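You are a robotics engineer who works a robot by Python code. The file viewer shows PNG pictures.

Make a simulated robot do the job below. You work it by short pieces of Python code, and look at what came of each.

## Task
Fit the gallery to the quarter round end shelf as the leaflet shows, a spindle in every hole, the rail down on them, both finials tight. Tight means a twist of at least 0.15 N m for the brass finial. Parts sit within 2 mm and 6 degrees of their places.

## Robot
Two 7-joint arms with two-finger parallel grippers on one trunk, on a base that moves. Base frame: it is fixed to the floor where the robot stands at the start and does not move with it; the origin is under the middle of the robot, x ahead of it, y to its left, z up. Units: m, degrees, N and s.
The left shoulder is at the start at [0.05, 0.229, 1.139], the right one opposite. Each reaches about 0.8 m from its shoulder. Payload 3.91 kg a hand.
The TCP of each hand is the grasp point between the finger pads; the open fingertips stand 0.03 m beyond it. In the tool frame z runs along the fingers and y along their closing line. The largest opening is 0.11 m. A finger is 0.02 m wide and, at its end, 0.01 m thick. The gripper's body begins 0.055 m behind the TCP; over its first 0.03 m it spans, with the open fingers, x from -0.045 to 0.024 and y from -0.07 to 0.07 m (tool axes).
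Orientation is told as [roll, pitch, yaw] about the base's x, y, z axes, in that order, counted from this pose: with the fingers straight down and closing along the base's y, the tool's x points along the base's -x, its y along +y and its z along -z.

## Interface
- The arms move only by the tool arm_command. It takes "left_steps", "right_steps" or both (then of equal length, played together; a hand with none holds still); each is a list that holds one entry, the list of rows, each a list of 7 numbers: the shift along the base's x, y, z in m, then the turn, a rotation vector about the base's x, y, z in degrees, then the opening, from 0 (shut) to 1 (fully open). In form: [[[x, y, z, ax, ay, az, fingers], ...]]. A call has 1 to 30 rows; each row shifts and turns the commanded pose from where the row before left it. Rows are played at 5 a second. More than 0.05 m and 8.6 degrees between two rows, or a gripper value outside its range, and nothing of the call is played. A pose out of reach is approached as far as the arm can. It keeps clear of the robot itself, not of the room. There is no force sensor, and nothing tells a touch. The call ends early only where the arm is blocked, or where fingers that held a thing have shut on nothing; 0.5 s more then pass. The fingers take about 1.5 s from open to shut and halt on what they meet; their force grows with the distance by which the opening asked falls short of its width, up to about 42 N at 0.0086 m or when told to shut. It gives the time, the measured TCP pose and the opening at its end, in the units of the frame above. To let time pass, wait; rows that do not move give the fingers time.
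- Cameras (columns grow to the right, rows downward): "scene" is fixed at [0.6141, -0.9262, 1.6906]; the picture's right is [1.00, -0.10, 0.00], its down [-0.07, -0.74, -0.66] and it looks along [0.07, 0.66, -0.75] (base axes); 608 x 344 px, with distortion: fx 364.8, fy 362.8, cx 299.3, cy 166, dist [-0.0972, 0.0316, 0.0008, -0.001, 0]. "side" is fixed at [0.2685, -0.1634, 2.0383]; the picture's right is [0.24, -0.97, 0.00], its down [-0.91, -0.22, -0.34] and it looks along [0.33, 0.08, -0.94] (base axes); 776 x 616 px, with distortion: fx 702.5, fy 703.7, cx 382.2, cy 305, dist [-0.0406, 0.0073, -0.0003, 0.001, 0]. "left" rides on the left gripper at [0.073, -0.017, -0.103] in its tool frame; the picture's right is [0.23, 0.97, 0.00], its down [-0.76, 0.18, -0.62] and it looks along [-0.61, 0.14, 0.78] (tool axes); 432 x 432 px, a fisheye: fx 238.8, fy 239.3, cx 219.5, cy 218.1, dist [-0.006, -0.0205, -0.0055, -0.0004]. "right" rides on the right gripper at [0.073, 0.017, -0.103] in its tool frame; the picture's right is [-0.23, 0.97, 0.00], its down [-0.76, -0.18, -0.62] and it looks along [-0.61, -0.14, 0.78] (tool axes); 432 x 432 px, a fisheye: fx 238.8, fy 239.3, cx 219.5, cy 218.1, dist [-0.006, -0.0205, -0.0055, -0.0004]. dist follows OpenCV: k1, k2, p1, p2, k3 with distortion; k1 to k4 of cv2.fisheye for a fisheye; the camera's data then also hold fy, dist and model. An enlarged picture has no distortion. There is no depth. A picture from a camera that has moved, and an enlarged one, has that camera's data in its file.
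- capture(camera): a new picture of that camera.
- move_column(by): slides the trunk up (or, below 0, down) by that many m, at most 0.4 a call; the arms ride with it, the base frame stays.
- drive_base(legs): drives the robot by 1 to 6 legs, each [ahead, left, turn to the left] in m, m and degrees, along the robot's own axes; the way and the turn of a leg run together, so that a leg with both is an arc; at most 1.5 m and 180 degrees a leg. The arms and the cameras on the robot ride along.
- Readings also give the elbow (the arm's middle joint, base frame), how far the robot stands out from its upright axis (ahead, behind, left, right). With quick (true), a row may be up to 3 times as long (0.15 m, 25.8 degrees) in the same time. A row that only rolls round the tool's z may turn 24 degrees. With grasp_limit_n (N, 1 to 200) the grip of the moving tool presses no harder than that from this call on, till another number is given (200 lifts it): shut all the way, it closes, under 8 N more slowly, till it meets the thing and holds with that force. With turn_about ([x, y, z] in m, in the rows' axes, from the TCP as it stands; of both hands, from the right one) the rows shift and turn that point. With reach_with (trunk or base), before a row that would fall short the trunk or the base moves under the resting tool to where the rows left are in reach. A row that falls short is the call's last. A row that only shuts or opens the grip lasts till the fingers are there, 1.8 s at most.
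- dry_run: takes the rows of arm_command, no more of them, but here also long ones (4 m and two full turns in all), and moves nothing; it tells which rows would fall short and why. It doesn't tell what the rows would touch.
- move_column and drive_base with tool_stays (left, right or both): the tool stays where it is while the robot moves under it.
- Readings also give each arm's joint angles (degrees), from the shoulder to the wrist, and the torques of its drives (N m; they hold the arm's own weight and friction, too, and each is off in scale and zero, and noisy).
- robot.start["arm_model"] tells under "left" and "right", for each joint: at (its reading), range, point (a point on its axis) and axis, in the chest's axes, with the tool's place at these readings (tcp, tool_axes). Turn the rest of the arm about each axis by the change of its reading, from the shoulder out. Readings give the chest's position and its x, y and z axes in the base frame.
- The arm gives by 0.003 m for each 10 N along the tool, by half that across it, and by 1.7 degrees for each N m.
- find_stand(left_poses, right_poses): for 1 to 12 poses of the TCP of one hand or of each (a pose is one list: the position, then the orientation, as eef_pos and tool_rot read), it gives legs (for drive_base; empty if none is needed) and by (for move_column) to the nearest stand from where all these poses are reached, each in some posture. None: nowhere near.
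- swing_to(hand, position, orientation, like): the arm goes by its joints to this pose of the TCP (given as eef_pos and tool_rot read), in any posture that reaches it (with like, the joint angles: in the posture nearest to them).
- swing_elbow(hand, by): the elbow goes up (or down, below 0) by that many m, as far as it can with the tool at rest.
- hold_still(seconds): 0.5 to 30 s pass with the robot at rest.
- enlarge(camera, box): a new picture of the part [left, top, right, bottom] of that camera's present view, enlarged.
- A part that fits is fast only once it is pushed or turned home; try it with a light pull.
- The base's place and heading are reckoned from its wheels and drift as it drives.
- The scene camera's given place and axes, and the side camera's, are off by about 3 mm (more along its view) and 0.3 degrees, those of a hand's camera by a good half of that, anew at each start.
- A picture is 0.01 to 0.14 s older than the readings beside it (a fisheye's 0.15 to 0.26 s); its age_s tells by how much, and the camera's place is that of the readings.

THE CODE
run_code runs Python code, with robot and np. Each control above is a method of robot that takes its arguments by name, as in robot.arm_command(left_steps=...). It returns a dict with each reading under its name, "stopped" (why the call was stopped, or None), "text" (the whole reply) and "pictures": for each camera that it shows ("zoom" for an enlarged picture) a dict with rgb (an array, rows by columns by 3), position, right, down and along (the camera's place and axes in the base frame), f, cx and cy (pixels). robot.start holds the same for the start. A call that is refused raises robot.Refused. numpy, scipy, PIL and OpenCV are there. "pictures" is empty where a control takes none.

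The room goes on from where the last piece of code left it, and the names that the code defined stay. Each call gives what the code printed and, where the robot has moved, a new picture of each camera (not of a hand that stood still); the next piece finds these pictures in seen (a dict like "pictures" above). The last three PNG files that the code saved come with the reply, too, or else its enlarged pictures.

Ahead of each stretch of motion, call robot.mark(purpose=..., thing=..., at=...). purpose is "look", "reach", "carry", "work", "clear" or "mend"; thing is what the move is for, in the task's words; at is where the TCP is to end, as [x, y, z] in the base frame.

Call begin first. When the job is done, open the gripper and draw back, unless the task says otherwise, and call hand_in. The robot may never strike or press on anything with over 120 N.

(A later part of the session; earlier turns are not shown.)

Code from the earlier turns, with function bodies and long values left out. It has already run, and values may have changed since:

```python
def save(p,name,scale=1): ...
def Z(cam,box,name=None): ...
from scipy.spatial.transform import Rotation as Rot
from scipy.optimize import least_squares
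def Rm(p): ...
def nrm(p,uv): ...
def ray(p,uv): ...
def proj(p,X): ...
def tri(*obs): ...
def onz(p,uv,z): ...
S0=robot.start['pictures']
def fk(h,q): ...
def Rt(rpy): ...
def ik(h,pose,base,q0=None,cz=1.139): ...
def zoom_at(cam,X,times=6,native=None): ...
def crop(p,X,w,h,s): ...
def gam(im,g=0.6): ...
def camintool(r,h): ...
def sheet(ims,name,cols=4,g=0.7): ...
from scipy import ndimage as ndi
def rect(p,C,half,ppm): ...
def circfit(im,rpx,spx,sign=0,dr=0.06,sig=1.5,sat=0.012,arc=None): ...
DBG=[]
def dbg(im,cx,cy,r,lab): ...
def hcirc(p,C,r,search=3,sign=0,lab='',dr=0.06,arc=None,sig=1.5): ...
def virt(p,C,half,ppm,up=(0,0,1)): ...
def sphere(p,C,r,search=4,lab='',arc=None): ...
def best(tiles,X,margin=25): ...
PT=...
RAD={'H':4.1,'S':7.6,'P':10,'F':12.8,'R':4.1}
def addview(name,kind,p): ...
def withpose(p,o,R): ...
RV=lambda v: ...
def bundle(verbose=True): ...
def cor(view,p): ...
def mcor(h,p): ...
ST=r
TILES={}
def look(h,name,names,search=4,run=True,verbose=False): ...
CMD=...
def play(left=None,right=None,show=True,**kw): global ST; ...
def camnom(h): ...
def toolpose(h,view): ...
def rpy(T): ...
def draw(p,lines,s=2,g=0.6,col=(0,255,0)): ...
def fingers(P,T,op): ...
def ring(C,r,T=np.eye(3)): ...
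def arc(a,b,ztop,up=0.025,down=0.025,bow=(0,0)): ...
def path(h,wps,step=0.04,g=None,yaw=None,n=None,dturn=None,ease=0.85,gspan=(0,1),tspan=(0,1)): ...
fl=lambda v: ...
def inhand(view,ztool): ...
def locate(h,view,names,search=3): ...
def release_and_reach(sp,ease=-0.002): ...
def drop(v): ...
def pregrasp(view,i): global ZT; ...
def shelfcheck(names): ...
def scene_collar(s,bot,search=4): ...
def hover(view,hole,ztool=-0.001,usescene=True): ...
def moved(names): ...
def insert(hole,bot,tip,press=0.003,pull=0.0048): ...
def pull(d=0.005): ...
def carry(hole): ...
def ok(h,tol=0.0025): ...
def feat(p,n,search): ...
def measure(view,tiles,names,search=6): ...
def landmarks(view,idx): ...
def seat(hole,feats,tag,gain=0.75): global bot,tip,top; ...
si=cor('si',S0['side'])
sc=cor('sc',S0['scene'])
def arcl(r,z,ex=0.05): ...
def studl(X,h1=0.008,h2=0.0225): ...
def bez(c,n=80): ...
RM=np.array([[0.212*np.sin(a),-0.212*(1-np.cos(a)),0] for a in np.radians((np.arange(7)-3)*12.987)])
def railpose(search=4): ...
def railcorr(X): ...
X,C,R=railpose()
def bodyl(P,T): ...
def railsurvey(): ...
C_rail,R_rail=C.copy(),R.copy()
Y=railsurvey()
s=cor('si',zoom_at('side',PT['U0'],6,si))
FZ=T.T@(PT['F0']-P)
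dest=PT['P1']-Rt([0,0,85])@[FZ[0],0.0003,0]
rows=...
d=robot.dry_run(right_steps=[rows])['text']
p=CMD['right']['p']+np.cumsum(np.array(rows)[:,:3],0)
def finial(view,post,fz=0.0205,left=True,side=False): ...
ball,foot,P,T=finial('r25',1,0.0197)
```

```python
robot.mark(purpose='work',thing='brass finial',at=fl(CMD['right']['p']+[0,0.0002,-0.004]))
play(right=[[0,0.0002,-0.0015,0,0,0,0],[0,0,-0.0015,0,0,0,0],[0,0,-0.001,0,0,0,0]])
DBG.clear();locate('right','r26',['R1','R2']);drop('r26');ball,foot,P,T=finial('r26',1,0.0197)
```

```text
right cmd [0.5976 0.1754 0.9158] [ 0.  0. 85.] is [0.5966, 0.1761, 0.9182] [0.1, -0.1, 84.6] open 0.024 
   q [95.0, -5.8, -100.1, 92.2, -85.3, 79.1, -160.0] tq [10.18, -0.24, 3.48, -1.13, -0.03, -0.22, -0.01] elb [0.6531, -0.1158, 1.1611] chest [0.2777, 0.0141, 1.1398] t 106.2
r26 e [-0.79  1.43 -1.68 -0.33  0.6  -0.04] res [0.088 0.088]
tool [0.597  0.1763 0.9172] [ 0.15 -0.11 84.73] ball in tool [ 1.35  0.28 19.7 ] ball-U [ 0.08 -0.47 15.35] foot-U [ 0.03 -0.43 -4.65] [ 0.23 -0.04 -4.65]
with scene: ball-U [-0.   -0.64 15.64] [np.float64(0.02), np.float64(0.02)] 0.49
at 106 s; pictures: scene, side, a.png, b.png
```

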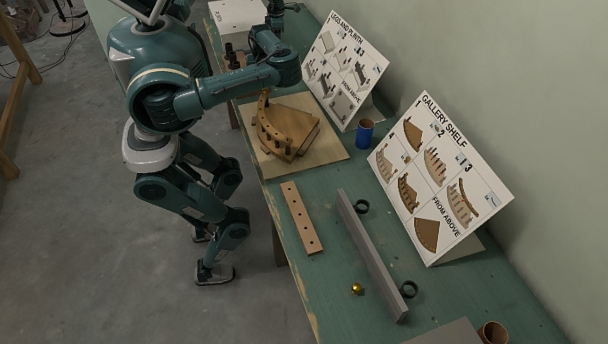

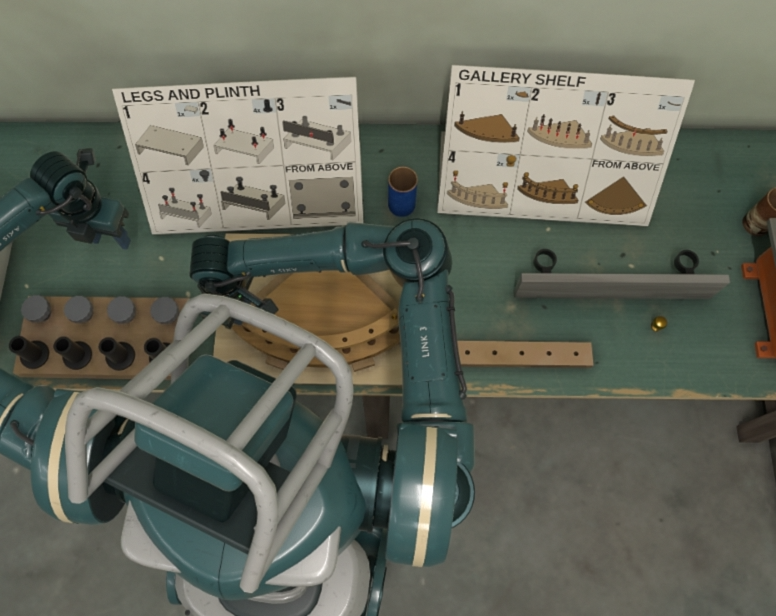

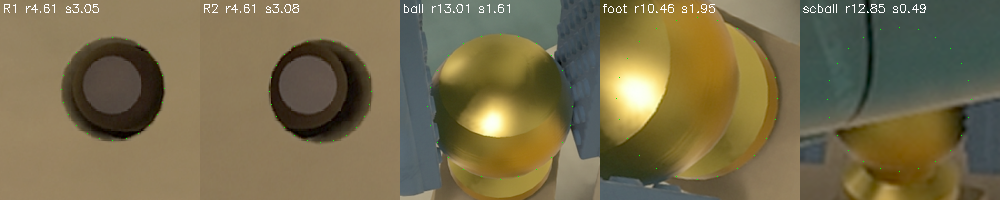

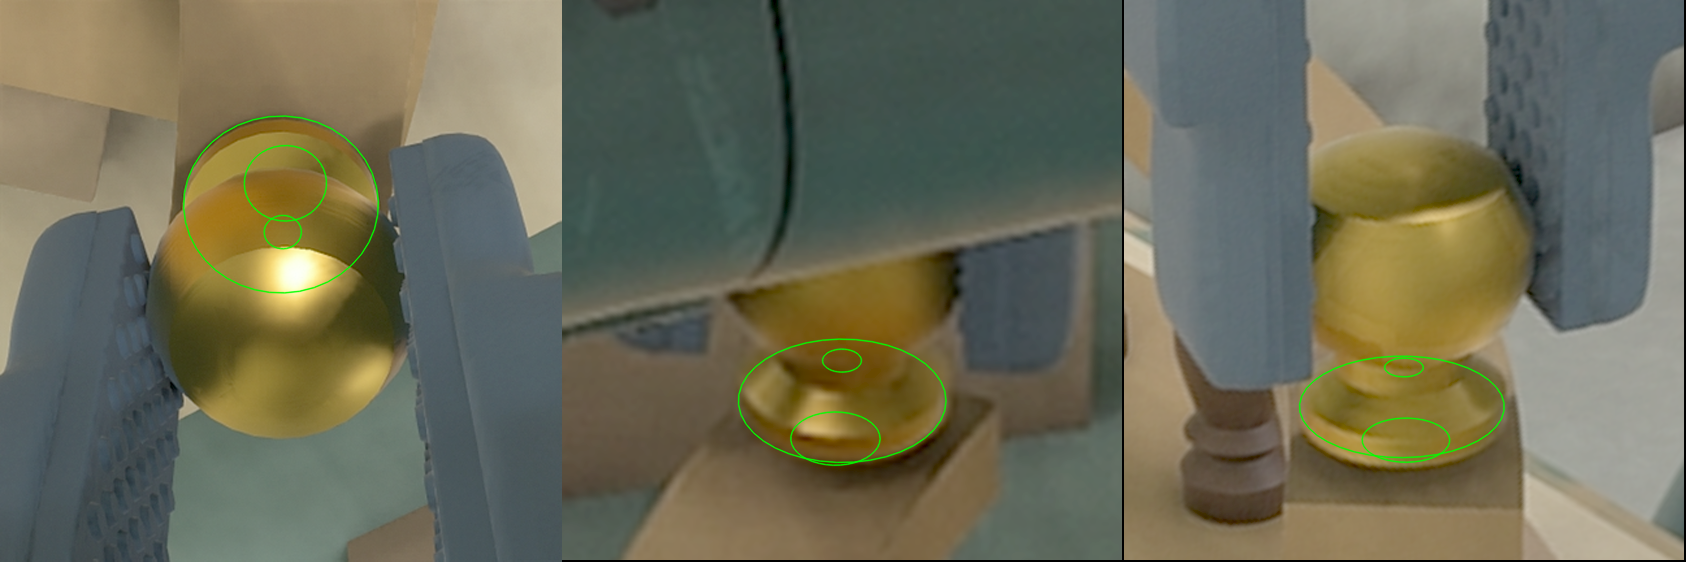

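```python
def wrench(tq0):
    q=np.array(ST['right_joint angles']);p,R,_=fk('right',q);J=[]
    for i in range(7):
        d=q.copy();d[i]+=0.01;p2,R2,_=fk('right',d);J.append(np.r_[(p2+R2[:,2]*.03)-(p+R[:,2]*.03),Rot.from_matrix(R2@R.T).as_rotvec()]/np.radians(0.01))
    J=np.array(J);w=1/np.array([.5,.7,.25,.4,.1,.08,.05]);F=np.linalg.lstsq(J[:,:3]*w[:,None],(np.array(ST['right_joint torques'])-tq0)*w,rcond=None)[0]
    return (np.array(ST['chest axes']).T@F).round(1)
TQ0=np.array([12.4,1.0,5.12,-0.83,-0.04,-0.065,0.02]);print('force',wrench(TQ0))
def roll(deg,dz=0,g=0,step=23.5,**kw):
    n=int(np.ceil(abs(deg)/step));rows=[[0,0,dz/n,0,0,deg/n,g] for _ in range(n)]
    return play(right=rows,**kw)
def sideview(post,name='c.png',extra=None):
    U=PT['U%d'%post];ims=[]
    s=cor('sc',zoom_at('scene',U,6,sc));ims.append(draw(virt(s,U+[0,0,.005],28,10),[],1))
    if post==1:ims.append(draw(virt(cor('l6',zoom_at('left',U+[0,0,.01],6,cor('l6',TILES['l6']['native']))),U+[0,0,.005],28,10),[],1,0.5))
    else:ims.append(draw(virt(cor('si',zoom_at('side',U,6,si)),U+[0,0,.005],28,10),[],1))
    nc=mcor('right',robot.capture(camera='right')['pictures']['right']);ims.append(draw(zoom_at('right',U+[0,0,.008],5,nc),[],1.3))
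    sheet(ims,name,3,1);return ims
try: roll(-160,-0.0005)
except robot.Refused as e: print('refused',e);roll(-160)
print('force',wrench(TQ0));sideview(1);
```

```text
force [-0.2  0.8 -6.2]
right cmd [0.5976 0.1754 0.9153] [  0.   0. -75.] is [0.5965, 0.1765, 0.9177] [0.1, 0.0, -74.9] open 0.024 
   q [99.1, -6.8, -103.9, 92.2, -81.4, 74.9, -0.7] tq [10.98, 1.8, 3.16, -0.48, 0.1, 0.11, 0.04] elb [0.651, -0.1077, 1.1845] chest [0.2778, 0.0143, 1.1399] t 108.2
force [-0.2 -1.  -5.3]
at 108 s; pictures: scene, right, side, c.png
```

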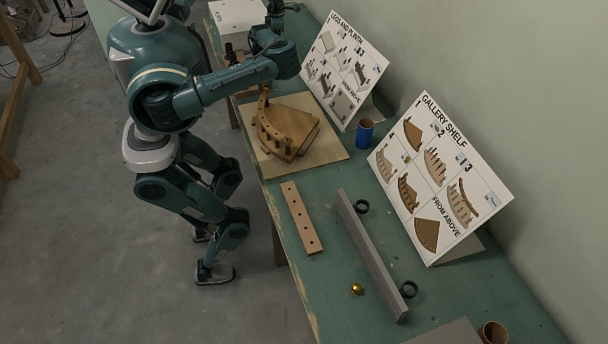

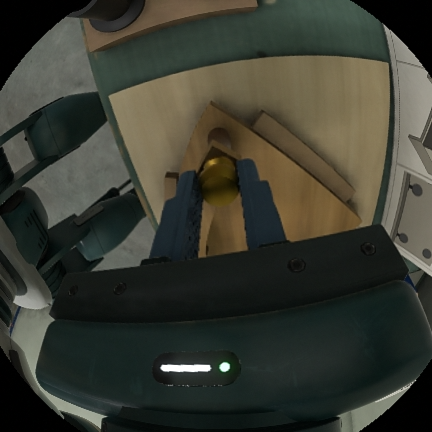

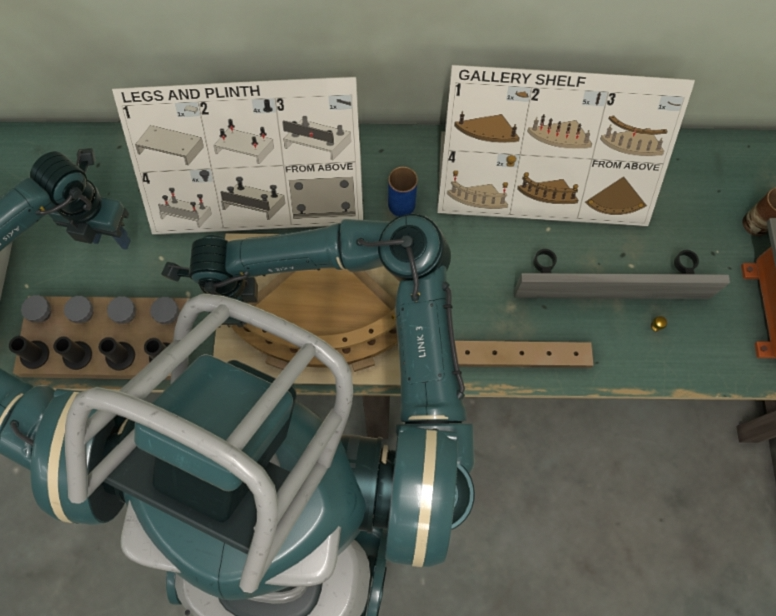

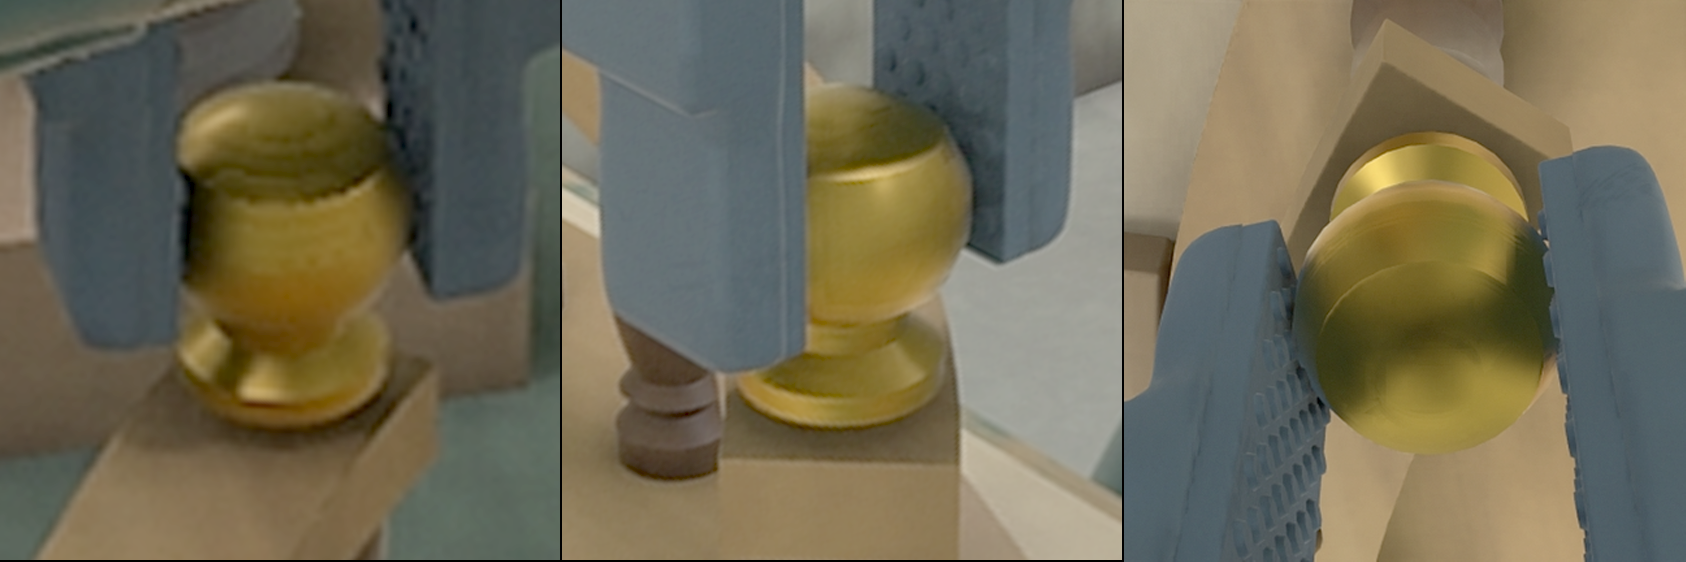

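```python
def gap(post):
    U=PT['U%d'%post];out={}
    s=cor('sc',zoom_at('scene',U,6,sc));L_=s['rgb'].astype(np.float32);Y=ndi.gaussian_filter(L_[...,0]-L_[...,2],.6)
    d=s['position']-U;a0=np.arctan2(d[1],d[0]);a=a0+np.radians(np.linspace(-50,50,40));zs=np.arange(-1.5,6,0.05)
    pr=[]
    for z in zs:
        uv=proj(s,np.c_[U[0]+.01045*np.cos(a),U[1]+.01045*np.sin(a),np.full(40,U[2]-.009+z/1000)]);pr.append(ndi.map_coordinates(Y,[uv[:,1],uv[:,0]],order=3).mean())
    out['scene']=round(float(zs[np.argmax(np.gradient(pr))]),2)
    if post==1:
        im=virt(cor('l6',zoom_at('left',U+[0,0,.01],6,cor('l6',TILES['l6']['native']))),U+[0,0,.005],28,10)['rgb'].astype(np.float32)
        y=ndi.gaussian_filter1d((im[:,265:295,0]-im[:,265:295,2]).mean(1),1.5,order=1);e=ndi.gaussian_filter1d(np.r_['1',im[:,170:200],im[:,360:390]].mean((1,2)),1.5,order=1)
        out['left_px']=int(440+np.argmax(e[440:490])-(410+np.argmin(y[410:490])))
    return out
print(gap(1))
roll(-163,-0.00045);print('force',wrench(TQ0),gap(1))
def regrip(back=None):
    back=back or ST['right_joint angles'][6]+162
    play(right=[[0,0,0,0,0,0,0.31]],show=False);roll(back,0,0.31,show=False);play(right=[[0,0,0,0,0,0,0.0]])
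regrip();print('force',wrench(TQ0),gap(1))
roll(-324,-0.0009);print('force',wrench(TQ0),gap(1));sideview(1);
```

```text
{'scene': 3.6, 'left_px': 33}
right cmd [0.5976 0.1754 0.9148] [  0.   0. 122.] is [0.5978, 0.1751, 0.9175] [0.0, 0.1, 122.1] open 0.024 
   q [109.8, -10.5, -113.4, 92.1, -69.3, 63.9, 159.1] tq [10.54, 1.14, 3.41, -1.49, 0.17, -0.36, 0.04] elb [0.6316, -0.0958, 1.2313] chest [0.2779, 0.0141, 1.1392] t 110.0
force [-0.2  1.2 -6.8] {'scene': 3.1, 'left_px': 30}
right cmd [0.5976 0.1754 0.9148] [ 0.   0.  83.1] is [0.5979, 0.1769, 0.9151] [0.1, -0.3, 83.2] open 0.0245 
   q [94.2, -5.7, -100.1, 92.3, -86.2, 79.1, -158.2] tq [12.98, 0.67, 5.06, -0.94, 0.01, 0.02, 0.03] elb [0.6552, -0.1151, 1.1614] chest [0.2778, 0.0149, 1.1397] t 114.3
force [-0.  -0.4  0.5] {'scene': 3.15, 'left_px': 30}
right cmd [0.5976 0.1754 0.9139] [  0.    0.  119.1] is [0.5966, 0.1747, 0.9144] [0.1, -0.1, 118.9] open 0.0245 
   q [108.8, -10.2, -113.3, 92.1, -70.3, 63.9, 162.6] tq [11.61, 2.16, 3.58, -1.81, 0.12, 0.0, 0.06] elb [0.6342, -0.0962, 1.2285] chest [0.2789, 0.0148, 1.1377] t 117.6
force [ 0.5 -0.4 -3.8] {'scene': 2.25, 'left_px': 22}
at 118 s; pictures: scene, right, side, c.png
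```

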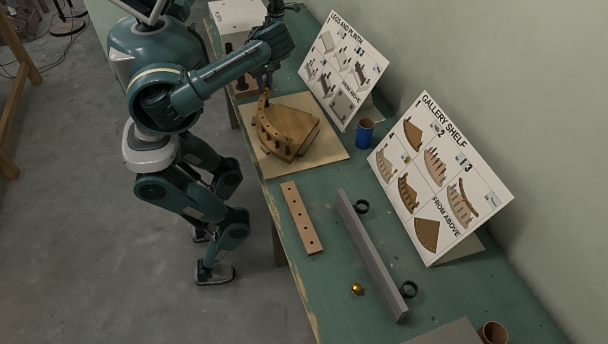

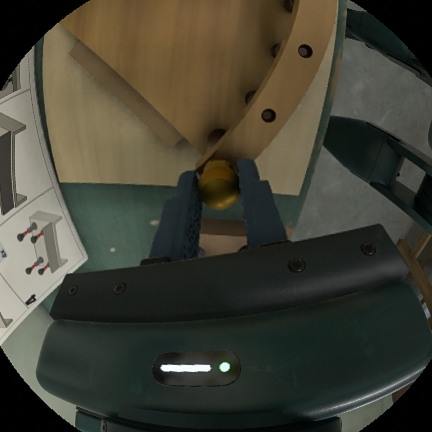

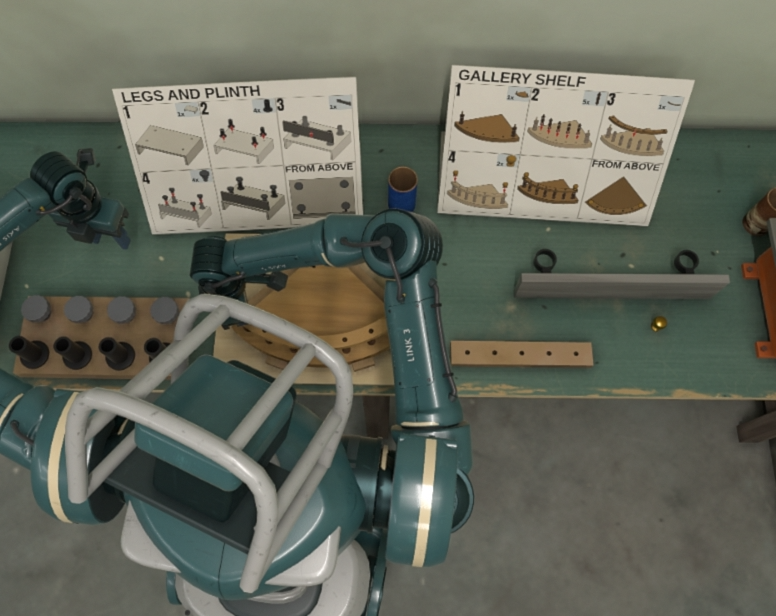

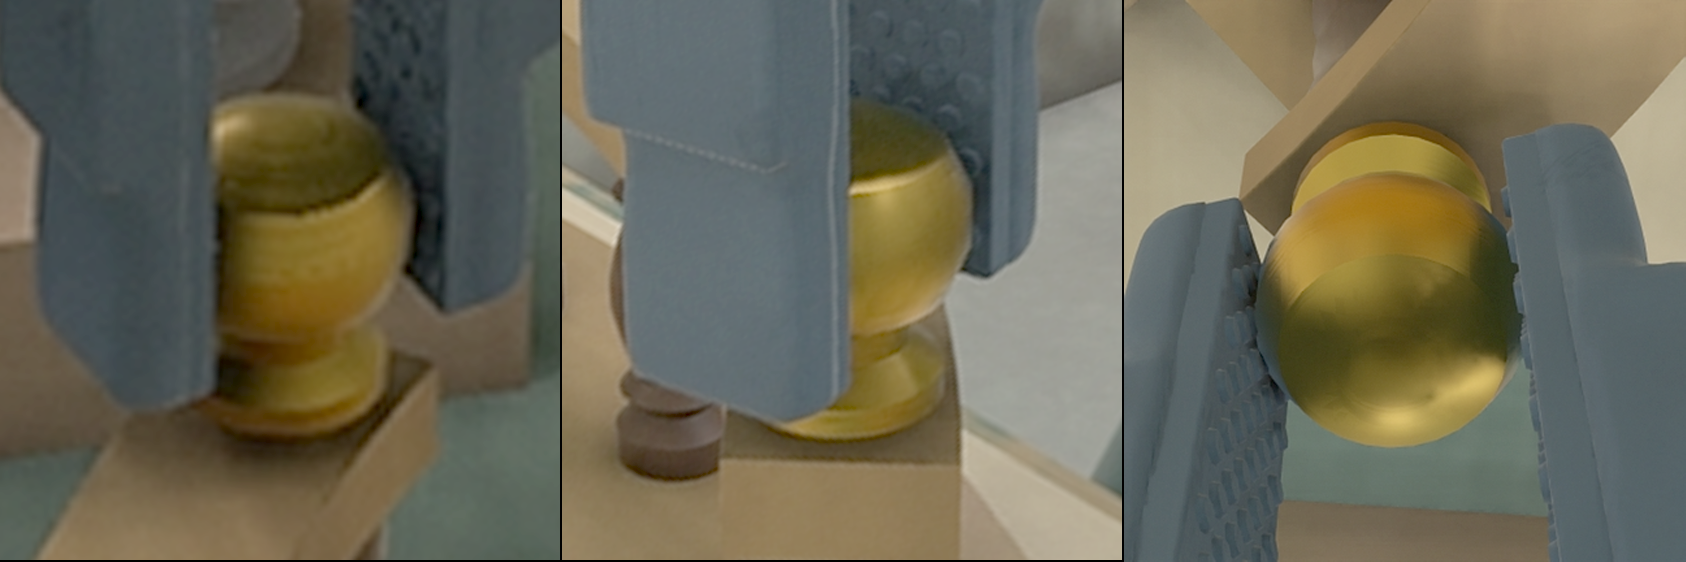

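```python
def regrip(lim=14,back=None):
    back=back or ST['right_joint angles'][6]+163
    play(right=[[0,0,0,0,0,0,0.31]],show=False);roll(back,0,0.31,show=False);play(right=[[0,0,0,0,0,0,0.0]],grasp_limit_n=lim,show=False)
    print('regrip',ST['right_opening'],'j7',ST['right_joint angles'][6],'tq7',ST['right_joint torques'][6])
for k in range(2):
    regrip();roll(-325,-0.0008);print('force',wrench(TQ0),gap(1))
    if ST['stopped'] or ST['right_joint torques'][6]>0.12:break
sideview(1);
```

```text
regrip 0.0252 j7 -159.7 tq7 0.0
right cmd [0.5976 0.1754 0.9131] [  0.    0.  119.7] is [0.5971, 0.1752, 0.9117] [-0.1, 0.1, 119.7] open 0.0253 
   q [108.2, -10.2, -113.2, 92.2, -71.2, 64.2, 162.3] tq [12.07, 2.15, 4.85, -1.31, 0.35, -0.19, 0.01] elb [0.6337, -0.0955, 1.2272] chest [0.2787, 0.0149, 1.1407] t 125.7
force [-1.   0.1 -0.9] {'scene': 1.35, 'left_px': 15}
regrip 0.0251 j7 -160.0 tq7 0.03
right cmd [0.5976 0.1754 0.9123] [  0.   0. 120.] is [0.5982, 0.1757, 0.9096] [-0.2, 0.0, 119.9] open 0.0251 
   q [107.7, -10.0, -112.8, 92.3, -72.1, 64.6, 162.6] tq [11.04, 1.15, 4.0, -0.69, 0.27, -0.12, 0.01] elb [0.6364, -0.0955, 1.2259] chest [0.2789, 0.0138, 1.1389] t 134.1
force [-1.  -0.1 -4.1] {'scene': 3.25, 'left_px': 8}
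at 134 s; pictures: scene, right, side, c.png
```

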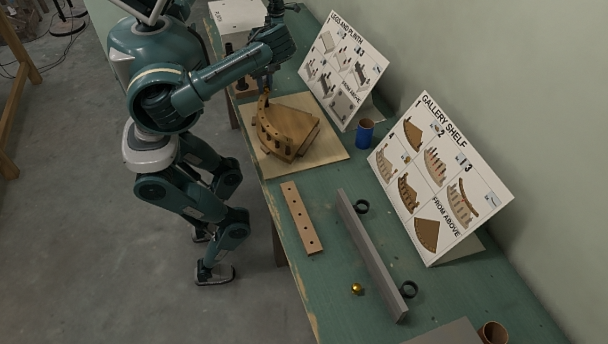

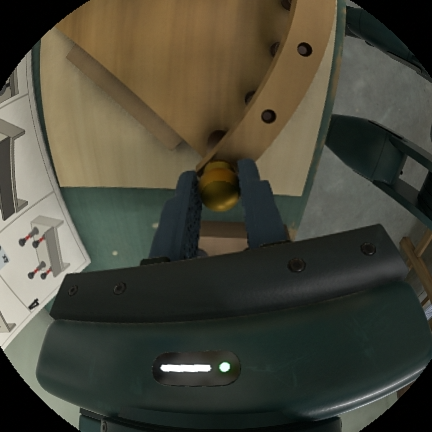

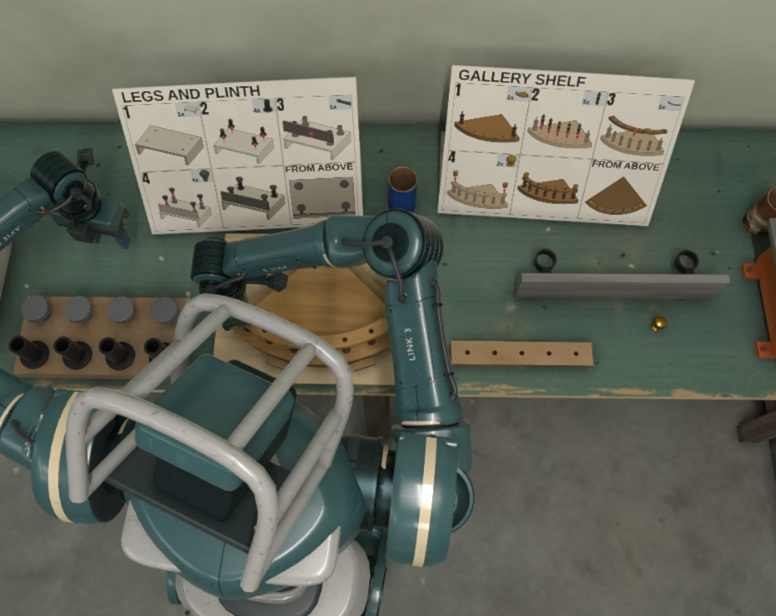

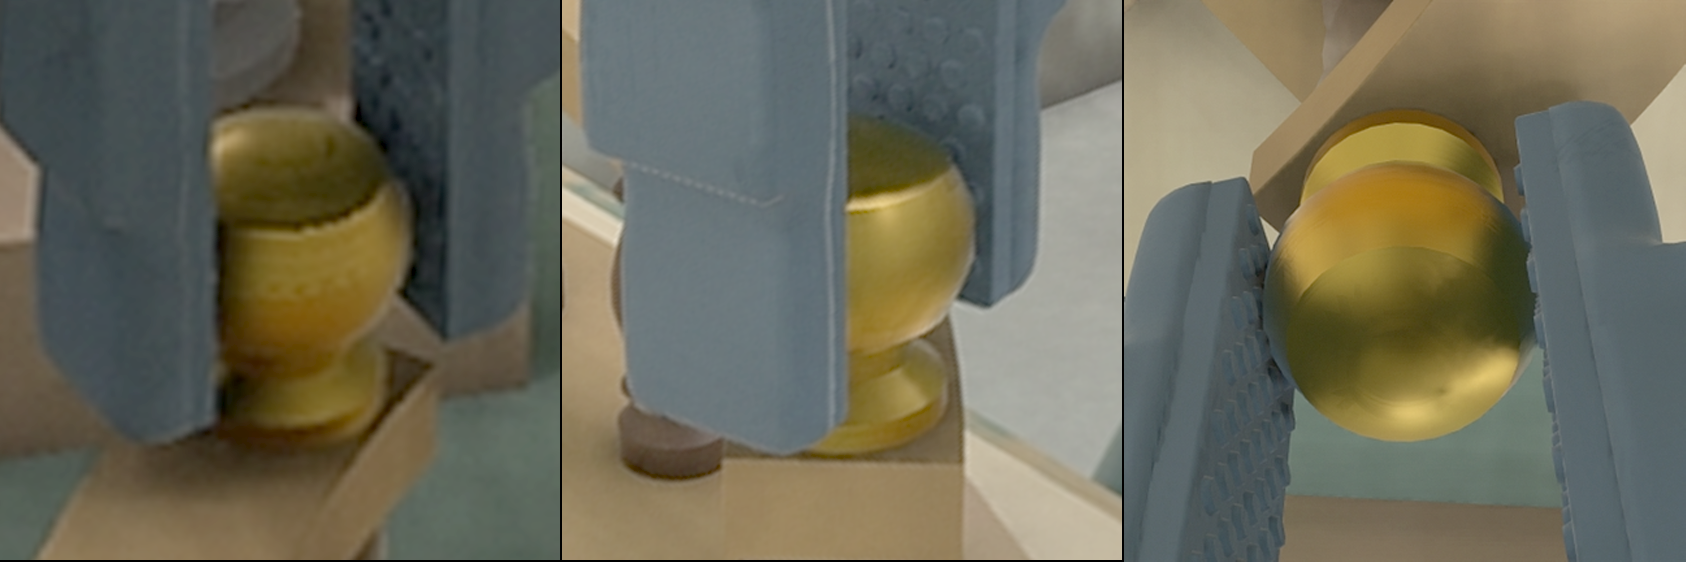

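```python
def tighten(first,limit=0.22,step=23):
    tot=0;d=first
    while True:
        roll(-d,-0.0007*d/360,show=False);tot+=d;t7=ST['right_joint torques'][6]
        print(tot,'tq7',t7,'yaw',ST['right_tool_rot'][2],'cmd',CMD['right']['R'].as_euler('xyz',degrees=True)[2].round(1),'j7',ST['right_joint angles'][6],'open',ST['right_opening'])
        if ST['stopped'] or t7>limit or ST['right_joint angles'][6]>145:break
        d=step
    return tot
regrip();tot=tighten(115,limit=0.1);print('force',wrench(TQ0),gap(1));sideview(1);
```

```text
regrip 0.0245 j7 -161.1 tq7 -0.04
115 tq7 -0.05 yaw -29.2 cmd -29.4 j7 -45.9 open 0.0245
138 tq7 0.03 yaw -52.3 cmd -52.4 j7 -23.1 open 0.0245
161 tq7 0.09 yaw -74.9 cmd -75.4 j7 -0.4 open 0.0245
184 tq7 0.01 yaw -97.9 cmd -98.4 j7 22.4 open 0.0251
207 tq7 0.16 yaw -120.8 cmd -121.4 j7 45.0 open 0.0255
force [ 1.5 -0.2 -0.2] {'scene': 2.85, 'left_px': 8}
at 145 s; pictures: scene, right, side, c.png
```

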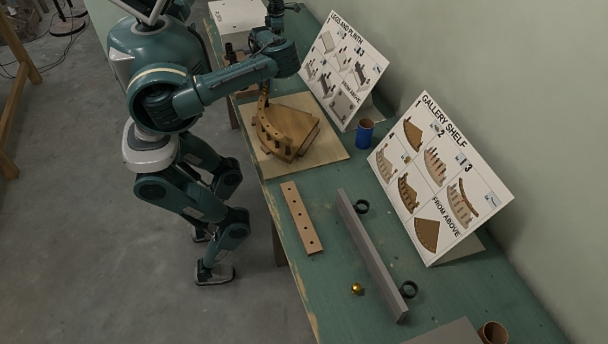

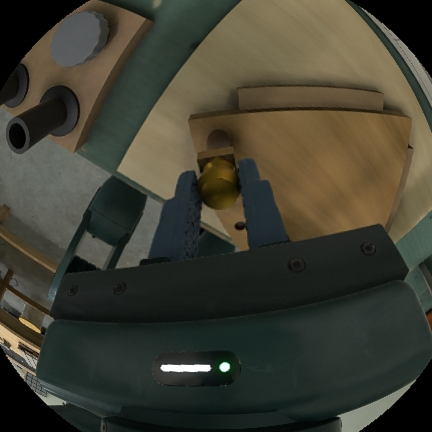

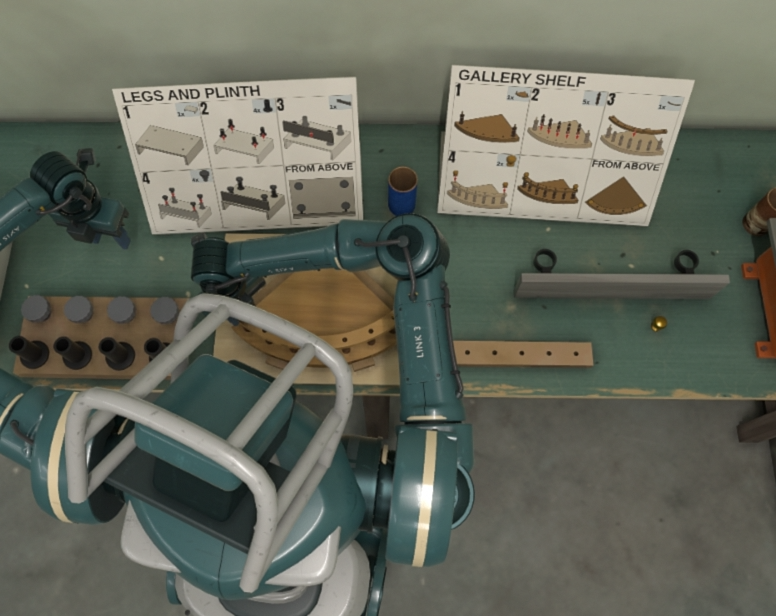

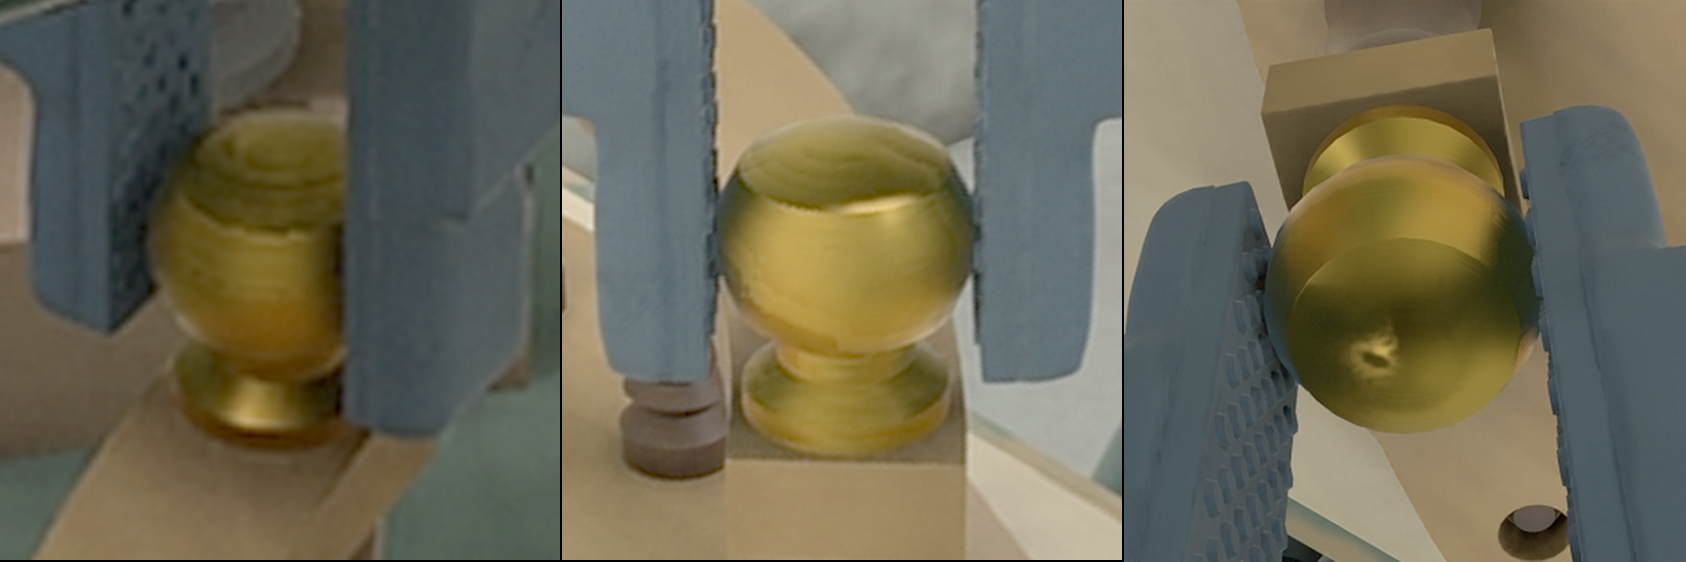

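```python
def snug(lim,step=6,nmax=5,target=0.3):
    for k in range(nmax):
        rows=([[0,0,0,0,0,0,0]] if k==0 else [])+[[0,0,0,0,0,-step,0]]
        play(right=rows,grasp_limit_n=lim,show=False);t7=ST['right_joint torques'][6]
        print(k,'tq7',t7,'yaw',ST['right_tool_rot'][2],'cmd',CMD['right']['R'].as_euler('xyz',degrees=True)[2].round(1),'j7',ST['right_joint angles'][6],'open',ST['right_opening'],'force',wrench(TQ0),ST['clock'])
        if ST['stopped'] or t7>=target:break
snug(32);print(gap(1));sideview(1);
```

```text
0 tq7 0.24 yaw -126.8 cmd -127.4 j7 50.9 open 0.0247 force [ 0.2 -0.5  0. ] 146.0
1 tq7 0.23 yaw -132.6 cmd -133.4 j7 56.8 open 0.0247 force [ 0.1 -0.1 -0.1] 146.8
2 tq7 0.12 yaw -139.1 cmd -139.4 j7 63.1 open 0.0248 force [ 0.8  0.1 -2.4] 147.4
3 tq7 0.31 yaw -144.1 cmd -145.4 j7 68.1 open 0.0243 force [ 1.3 -0.7 -2.3] 147.9
{'scene': 2.9, 'left_px': 8}
at 148 s; pictures: scene, right, side, c.png
```

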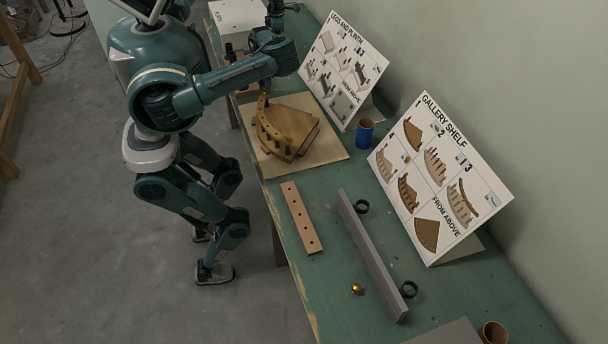

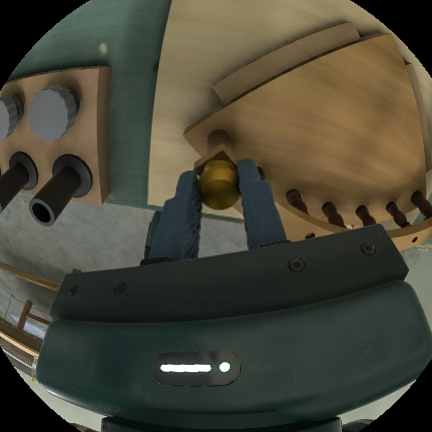

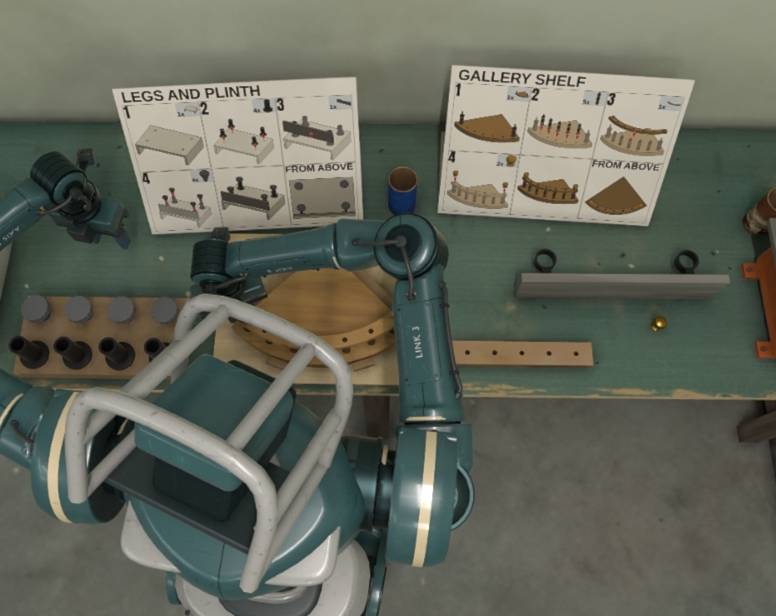

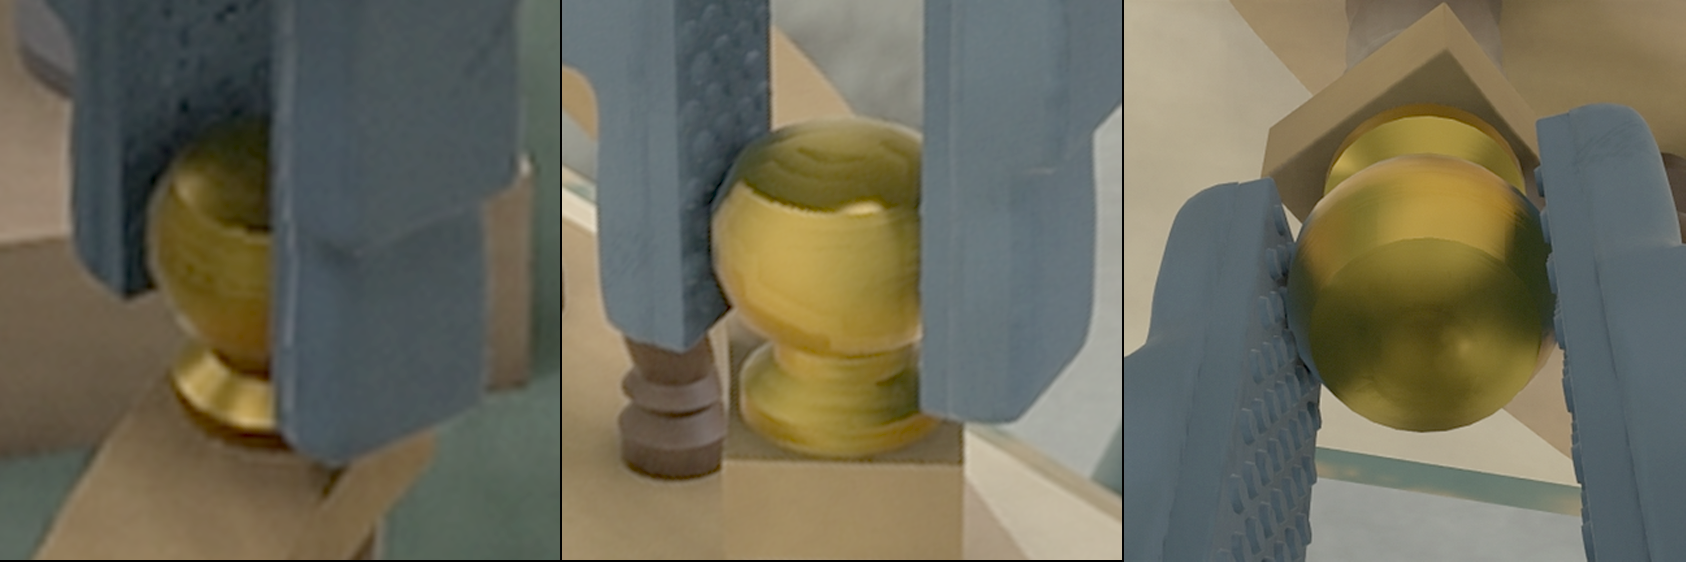

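```python
fd=np.r_[PT['F1'][:2]+[0,0.0004],0.8212]
W=arc(CMD['right']['p'],fd,1.0,up=0.035,down=0.07,bow=(-0.02,0))
rows=path('right',W,yaw=-42,tspan=(.15,.8),g=0.36,gspan=(0,.001),n=30,ease=0.8);print(np.linalg.norm(np.array(rows)[:,:3],axis=1).max())
d=robot.dry_run(right_steps=[rows])['text'];print(d);print((CMD['right']['p']+np.cumsum(np.array(rows)[:,:3],0))[-9:])
if d.startswith('every row'):
    robot.mark(purpose='clear',thing='brass finial',at=fl(CMD['right']['p']+[0,0,0.04]))
    play(right=[[0,0,0,0,0,0,0.36]],grasp_limit_n=200,show=False)
    robot.mark(purpose='reach',thing='brass finial',at=fl(fd));play(right=rows)
    DBG.clear();locate('right','r27',['F1','K4']);drop('r27');P,T=toolpose('right','r27');print(P,rpy(T),'F1 in tool',T.T@(PT['F1']-P)*1000);sheet(DBG,'b.png',8,1)
    Y=railsurvey()
    s=cor('si',zoom_at('side',PT['U0'],6,si));U0n=hcirc(s,PT['U0'],1.95,2,-1,'U0')[0];print('U0',(U0n-PT['U0'])*1000);print(gap(1));sideview(1)
```

```text
0.04322242139839384
every row is in reach
[[ 0.7718 -0.4974  0.9644]
 [ 0.7816 -0.5272  0.9515]
 [ 0.7896 -0.5503  0.9322]
 [ 0.7939 -0.5618  0.907 ]
 [ 0.7945 -0.5633  0.882 ]
 [ 0.7945 -0.5633  0.8605]
 [ 0.7945 -0.5633  0.843 ]
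 [ 0.7945 -0.5633  0.8298]
 [ 0.7945 -0.5633  0.8212]]
right cmd [ 0.7945 -0.5633  0.8212] [  0.   0. -42.] is [0.7957, -0.5641, 0.8192] [0.1, 0.0, -42.0] open 0.0392 
   q [82.0, 66.5, -110.7, 44.4, -71.2, 68.5, -155.5] tq [10.9, 2.39, 3.24, -2.5, -0.02, -0.05, 0.01] elb [0.5344, -0.4627, 1.1139] chest [0.2789, 0.014, 1.1399] t 154.8
r27 K4 not seen
r27 e [-0.05 -0.33  0.15 -0.11 -0.09 -0.01] res [0.008]
[ 0.7953 -0.5642  0.8187] [  0.19   0.09 -41.89] F1 in tool [ 0.9083 -0.2413 18.4696]
res [0.7 0.9 0.3 0.4 1.1 0.4 0.1]
[[-0.95 -0.77 -0.55 -0.38 -0.22 -0.08 -0.04]
 [-0.72 -0.74 -0.79 -0.77 -0.72 -0.59 -0.6 ]] [-0.01  0.02  0.07  0.11  0.15  0.19  0.23]
U0 [-0.2688 -0.0302  0.    ]
{'scene': 2.9, 'left_px': 8}
at 155 s; pictures: scene, right, side, b.png, c.png
```

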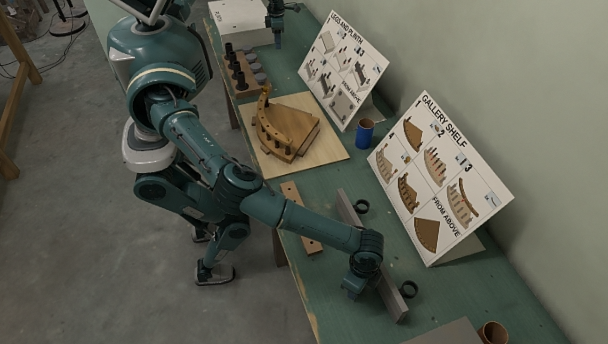

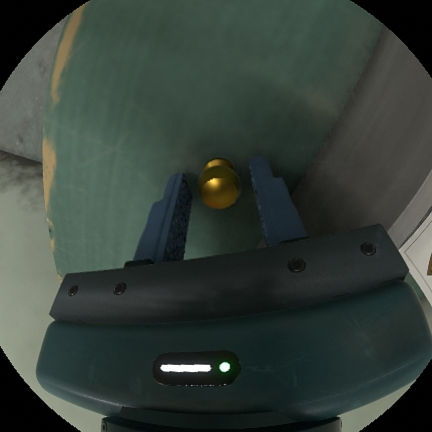

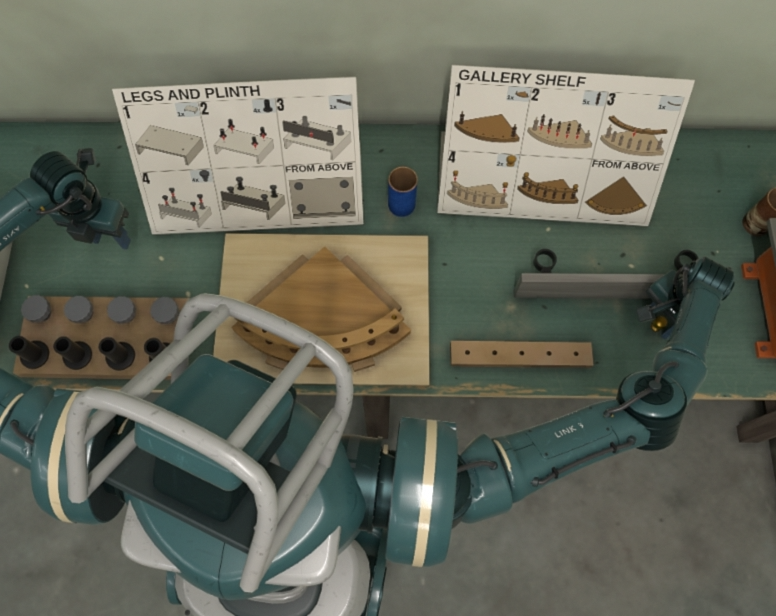

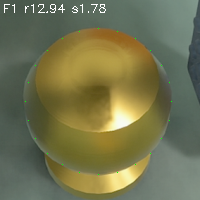

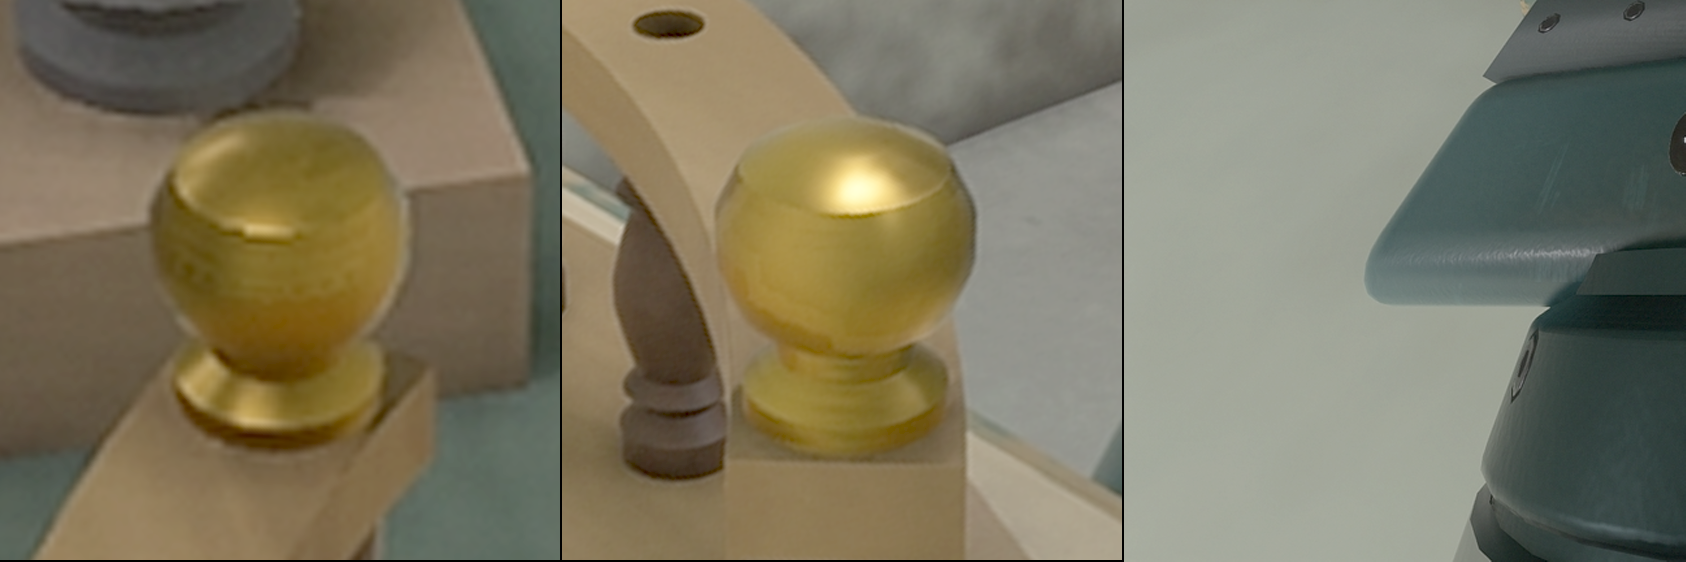

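```python
for i in range(7):PT[f'R{i}']=Y[i]
PT['U0']=U0n.copy()
dest=PT['U0']-Rt([0,0,68])@[0.0013,0.0003,0];dest[2]=PT['U0'][2]+0.038+0.008
rows=path('right',arc(CMD['right']['p'],dest,0.99,up=0.06,down=0.01,bow=(-0.01,0)),yaw=68,tspan=(.28,.95),g=0,gspan=(0,.001));d=robot.dry_run(right_steps=[rows])['text'];print(len(rows),d)
if d.startswith('every row'):
    play(right=[[0,0,0,0,0,0,0.0]],show=False);assert 0.02<ST['right_opening']<0.028
    robot.mark(purpose='carry',thing='brass finial',at=fl(dest-[0,0,0.012]));play(right=rows)
    DBG.clear();locate('right','r28',['R5','R4','R3','R2']);drop('r28');ball,foot,P,T=finial('r28',0,0.018,left=False,side=True)
```

```text
23 every row is in reach
right cmd [ 0.6588 -0.0827  0.9282] [ 0.  0. 68.] is [0.6595, -0.0832, 0.9258] [0.0, 0.0, 68.2] open 0.0245 
   q [99.9, 43.7, -105.8, 123.0, -88.9, 78.8, -162.4] tq [11.8, -0.91, 4.67, -0.11, -0.02, 0.0, 0.06] elb [0.6186, -0.3742, 1.1759] chest [0.2773, 0.0148, 1.1394] t 160.6
r28 R2 rejected 0.66
r28 e [-0.18  1.22 -0.36  0.1   0.2  -0.8 ] res [0.064 0.024 0.088]
tool [ 0.6591 -0.0812  0.9256] [-0.1   0.05 68.32] ball in tool [ 0.91  0.13 18.  ] ball-U [ 0.61  1.76 25.44] foot-U [0.63 1.73 5.44] [0.8  2.08 5.44]
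with scene: ball-U [-1.17 -1.03 31.38] [np.float64(0.29), np.float64(0.29)] 0.65
at 161 s; pictures: scene, right, side, a.png, b.png
```

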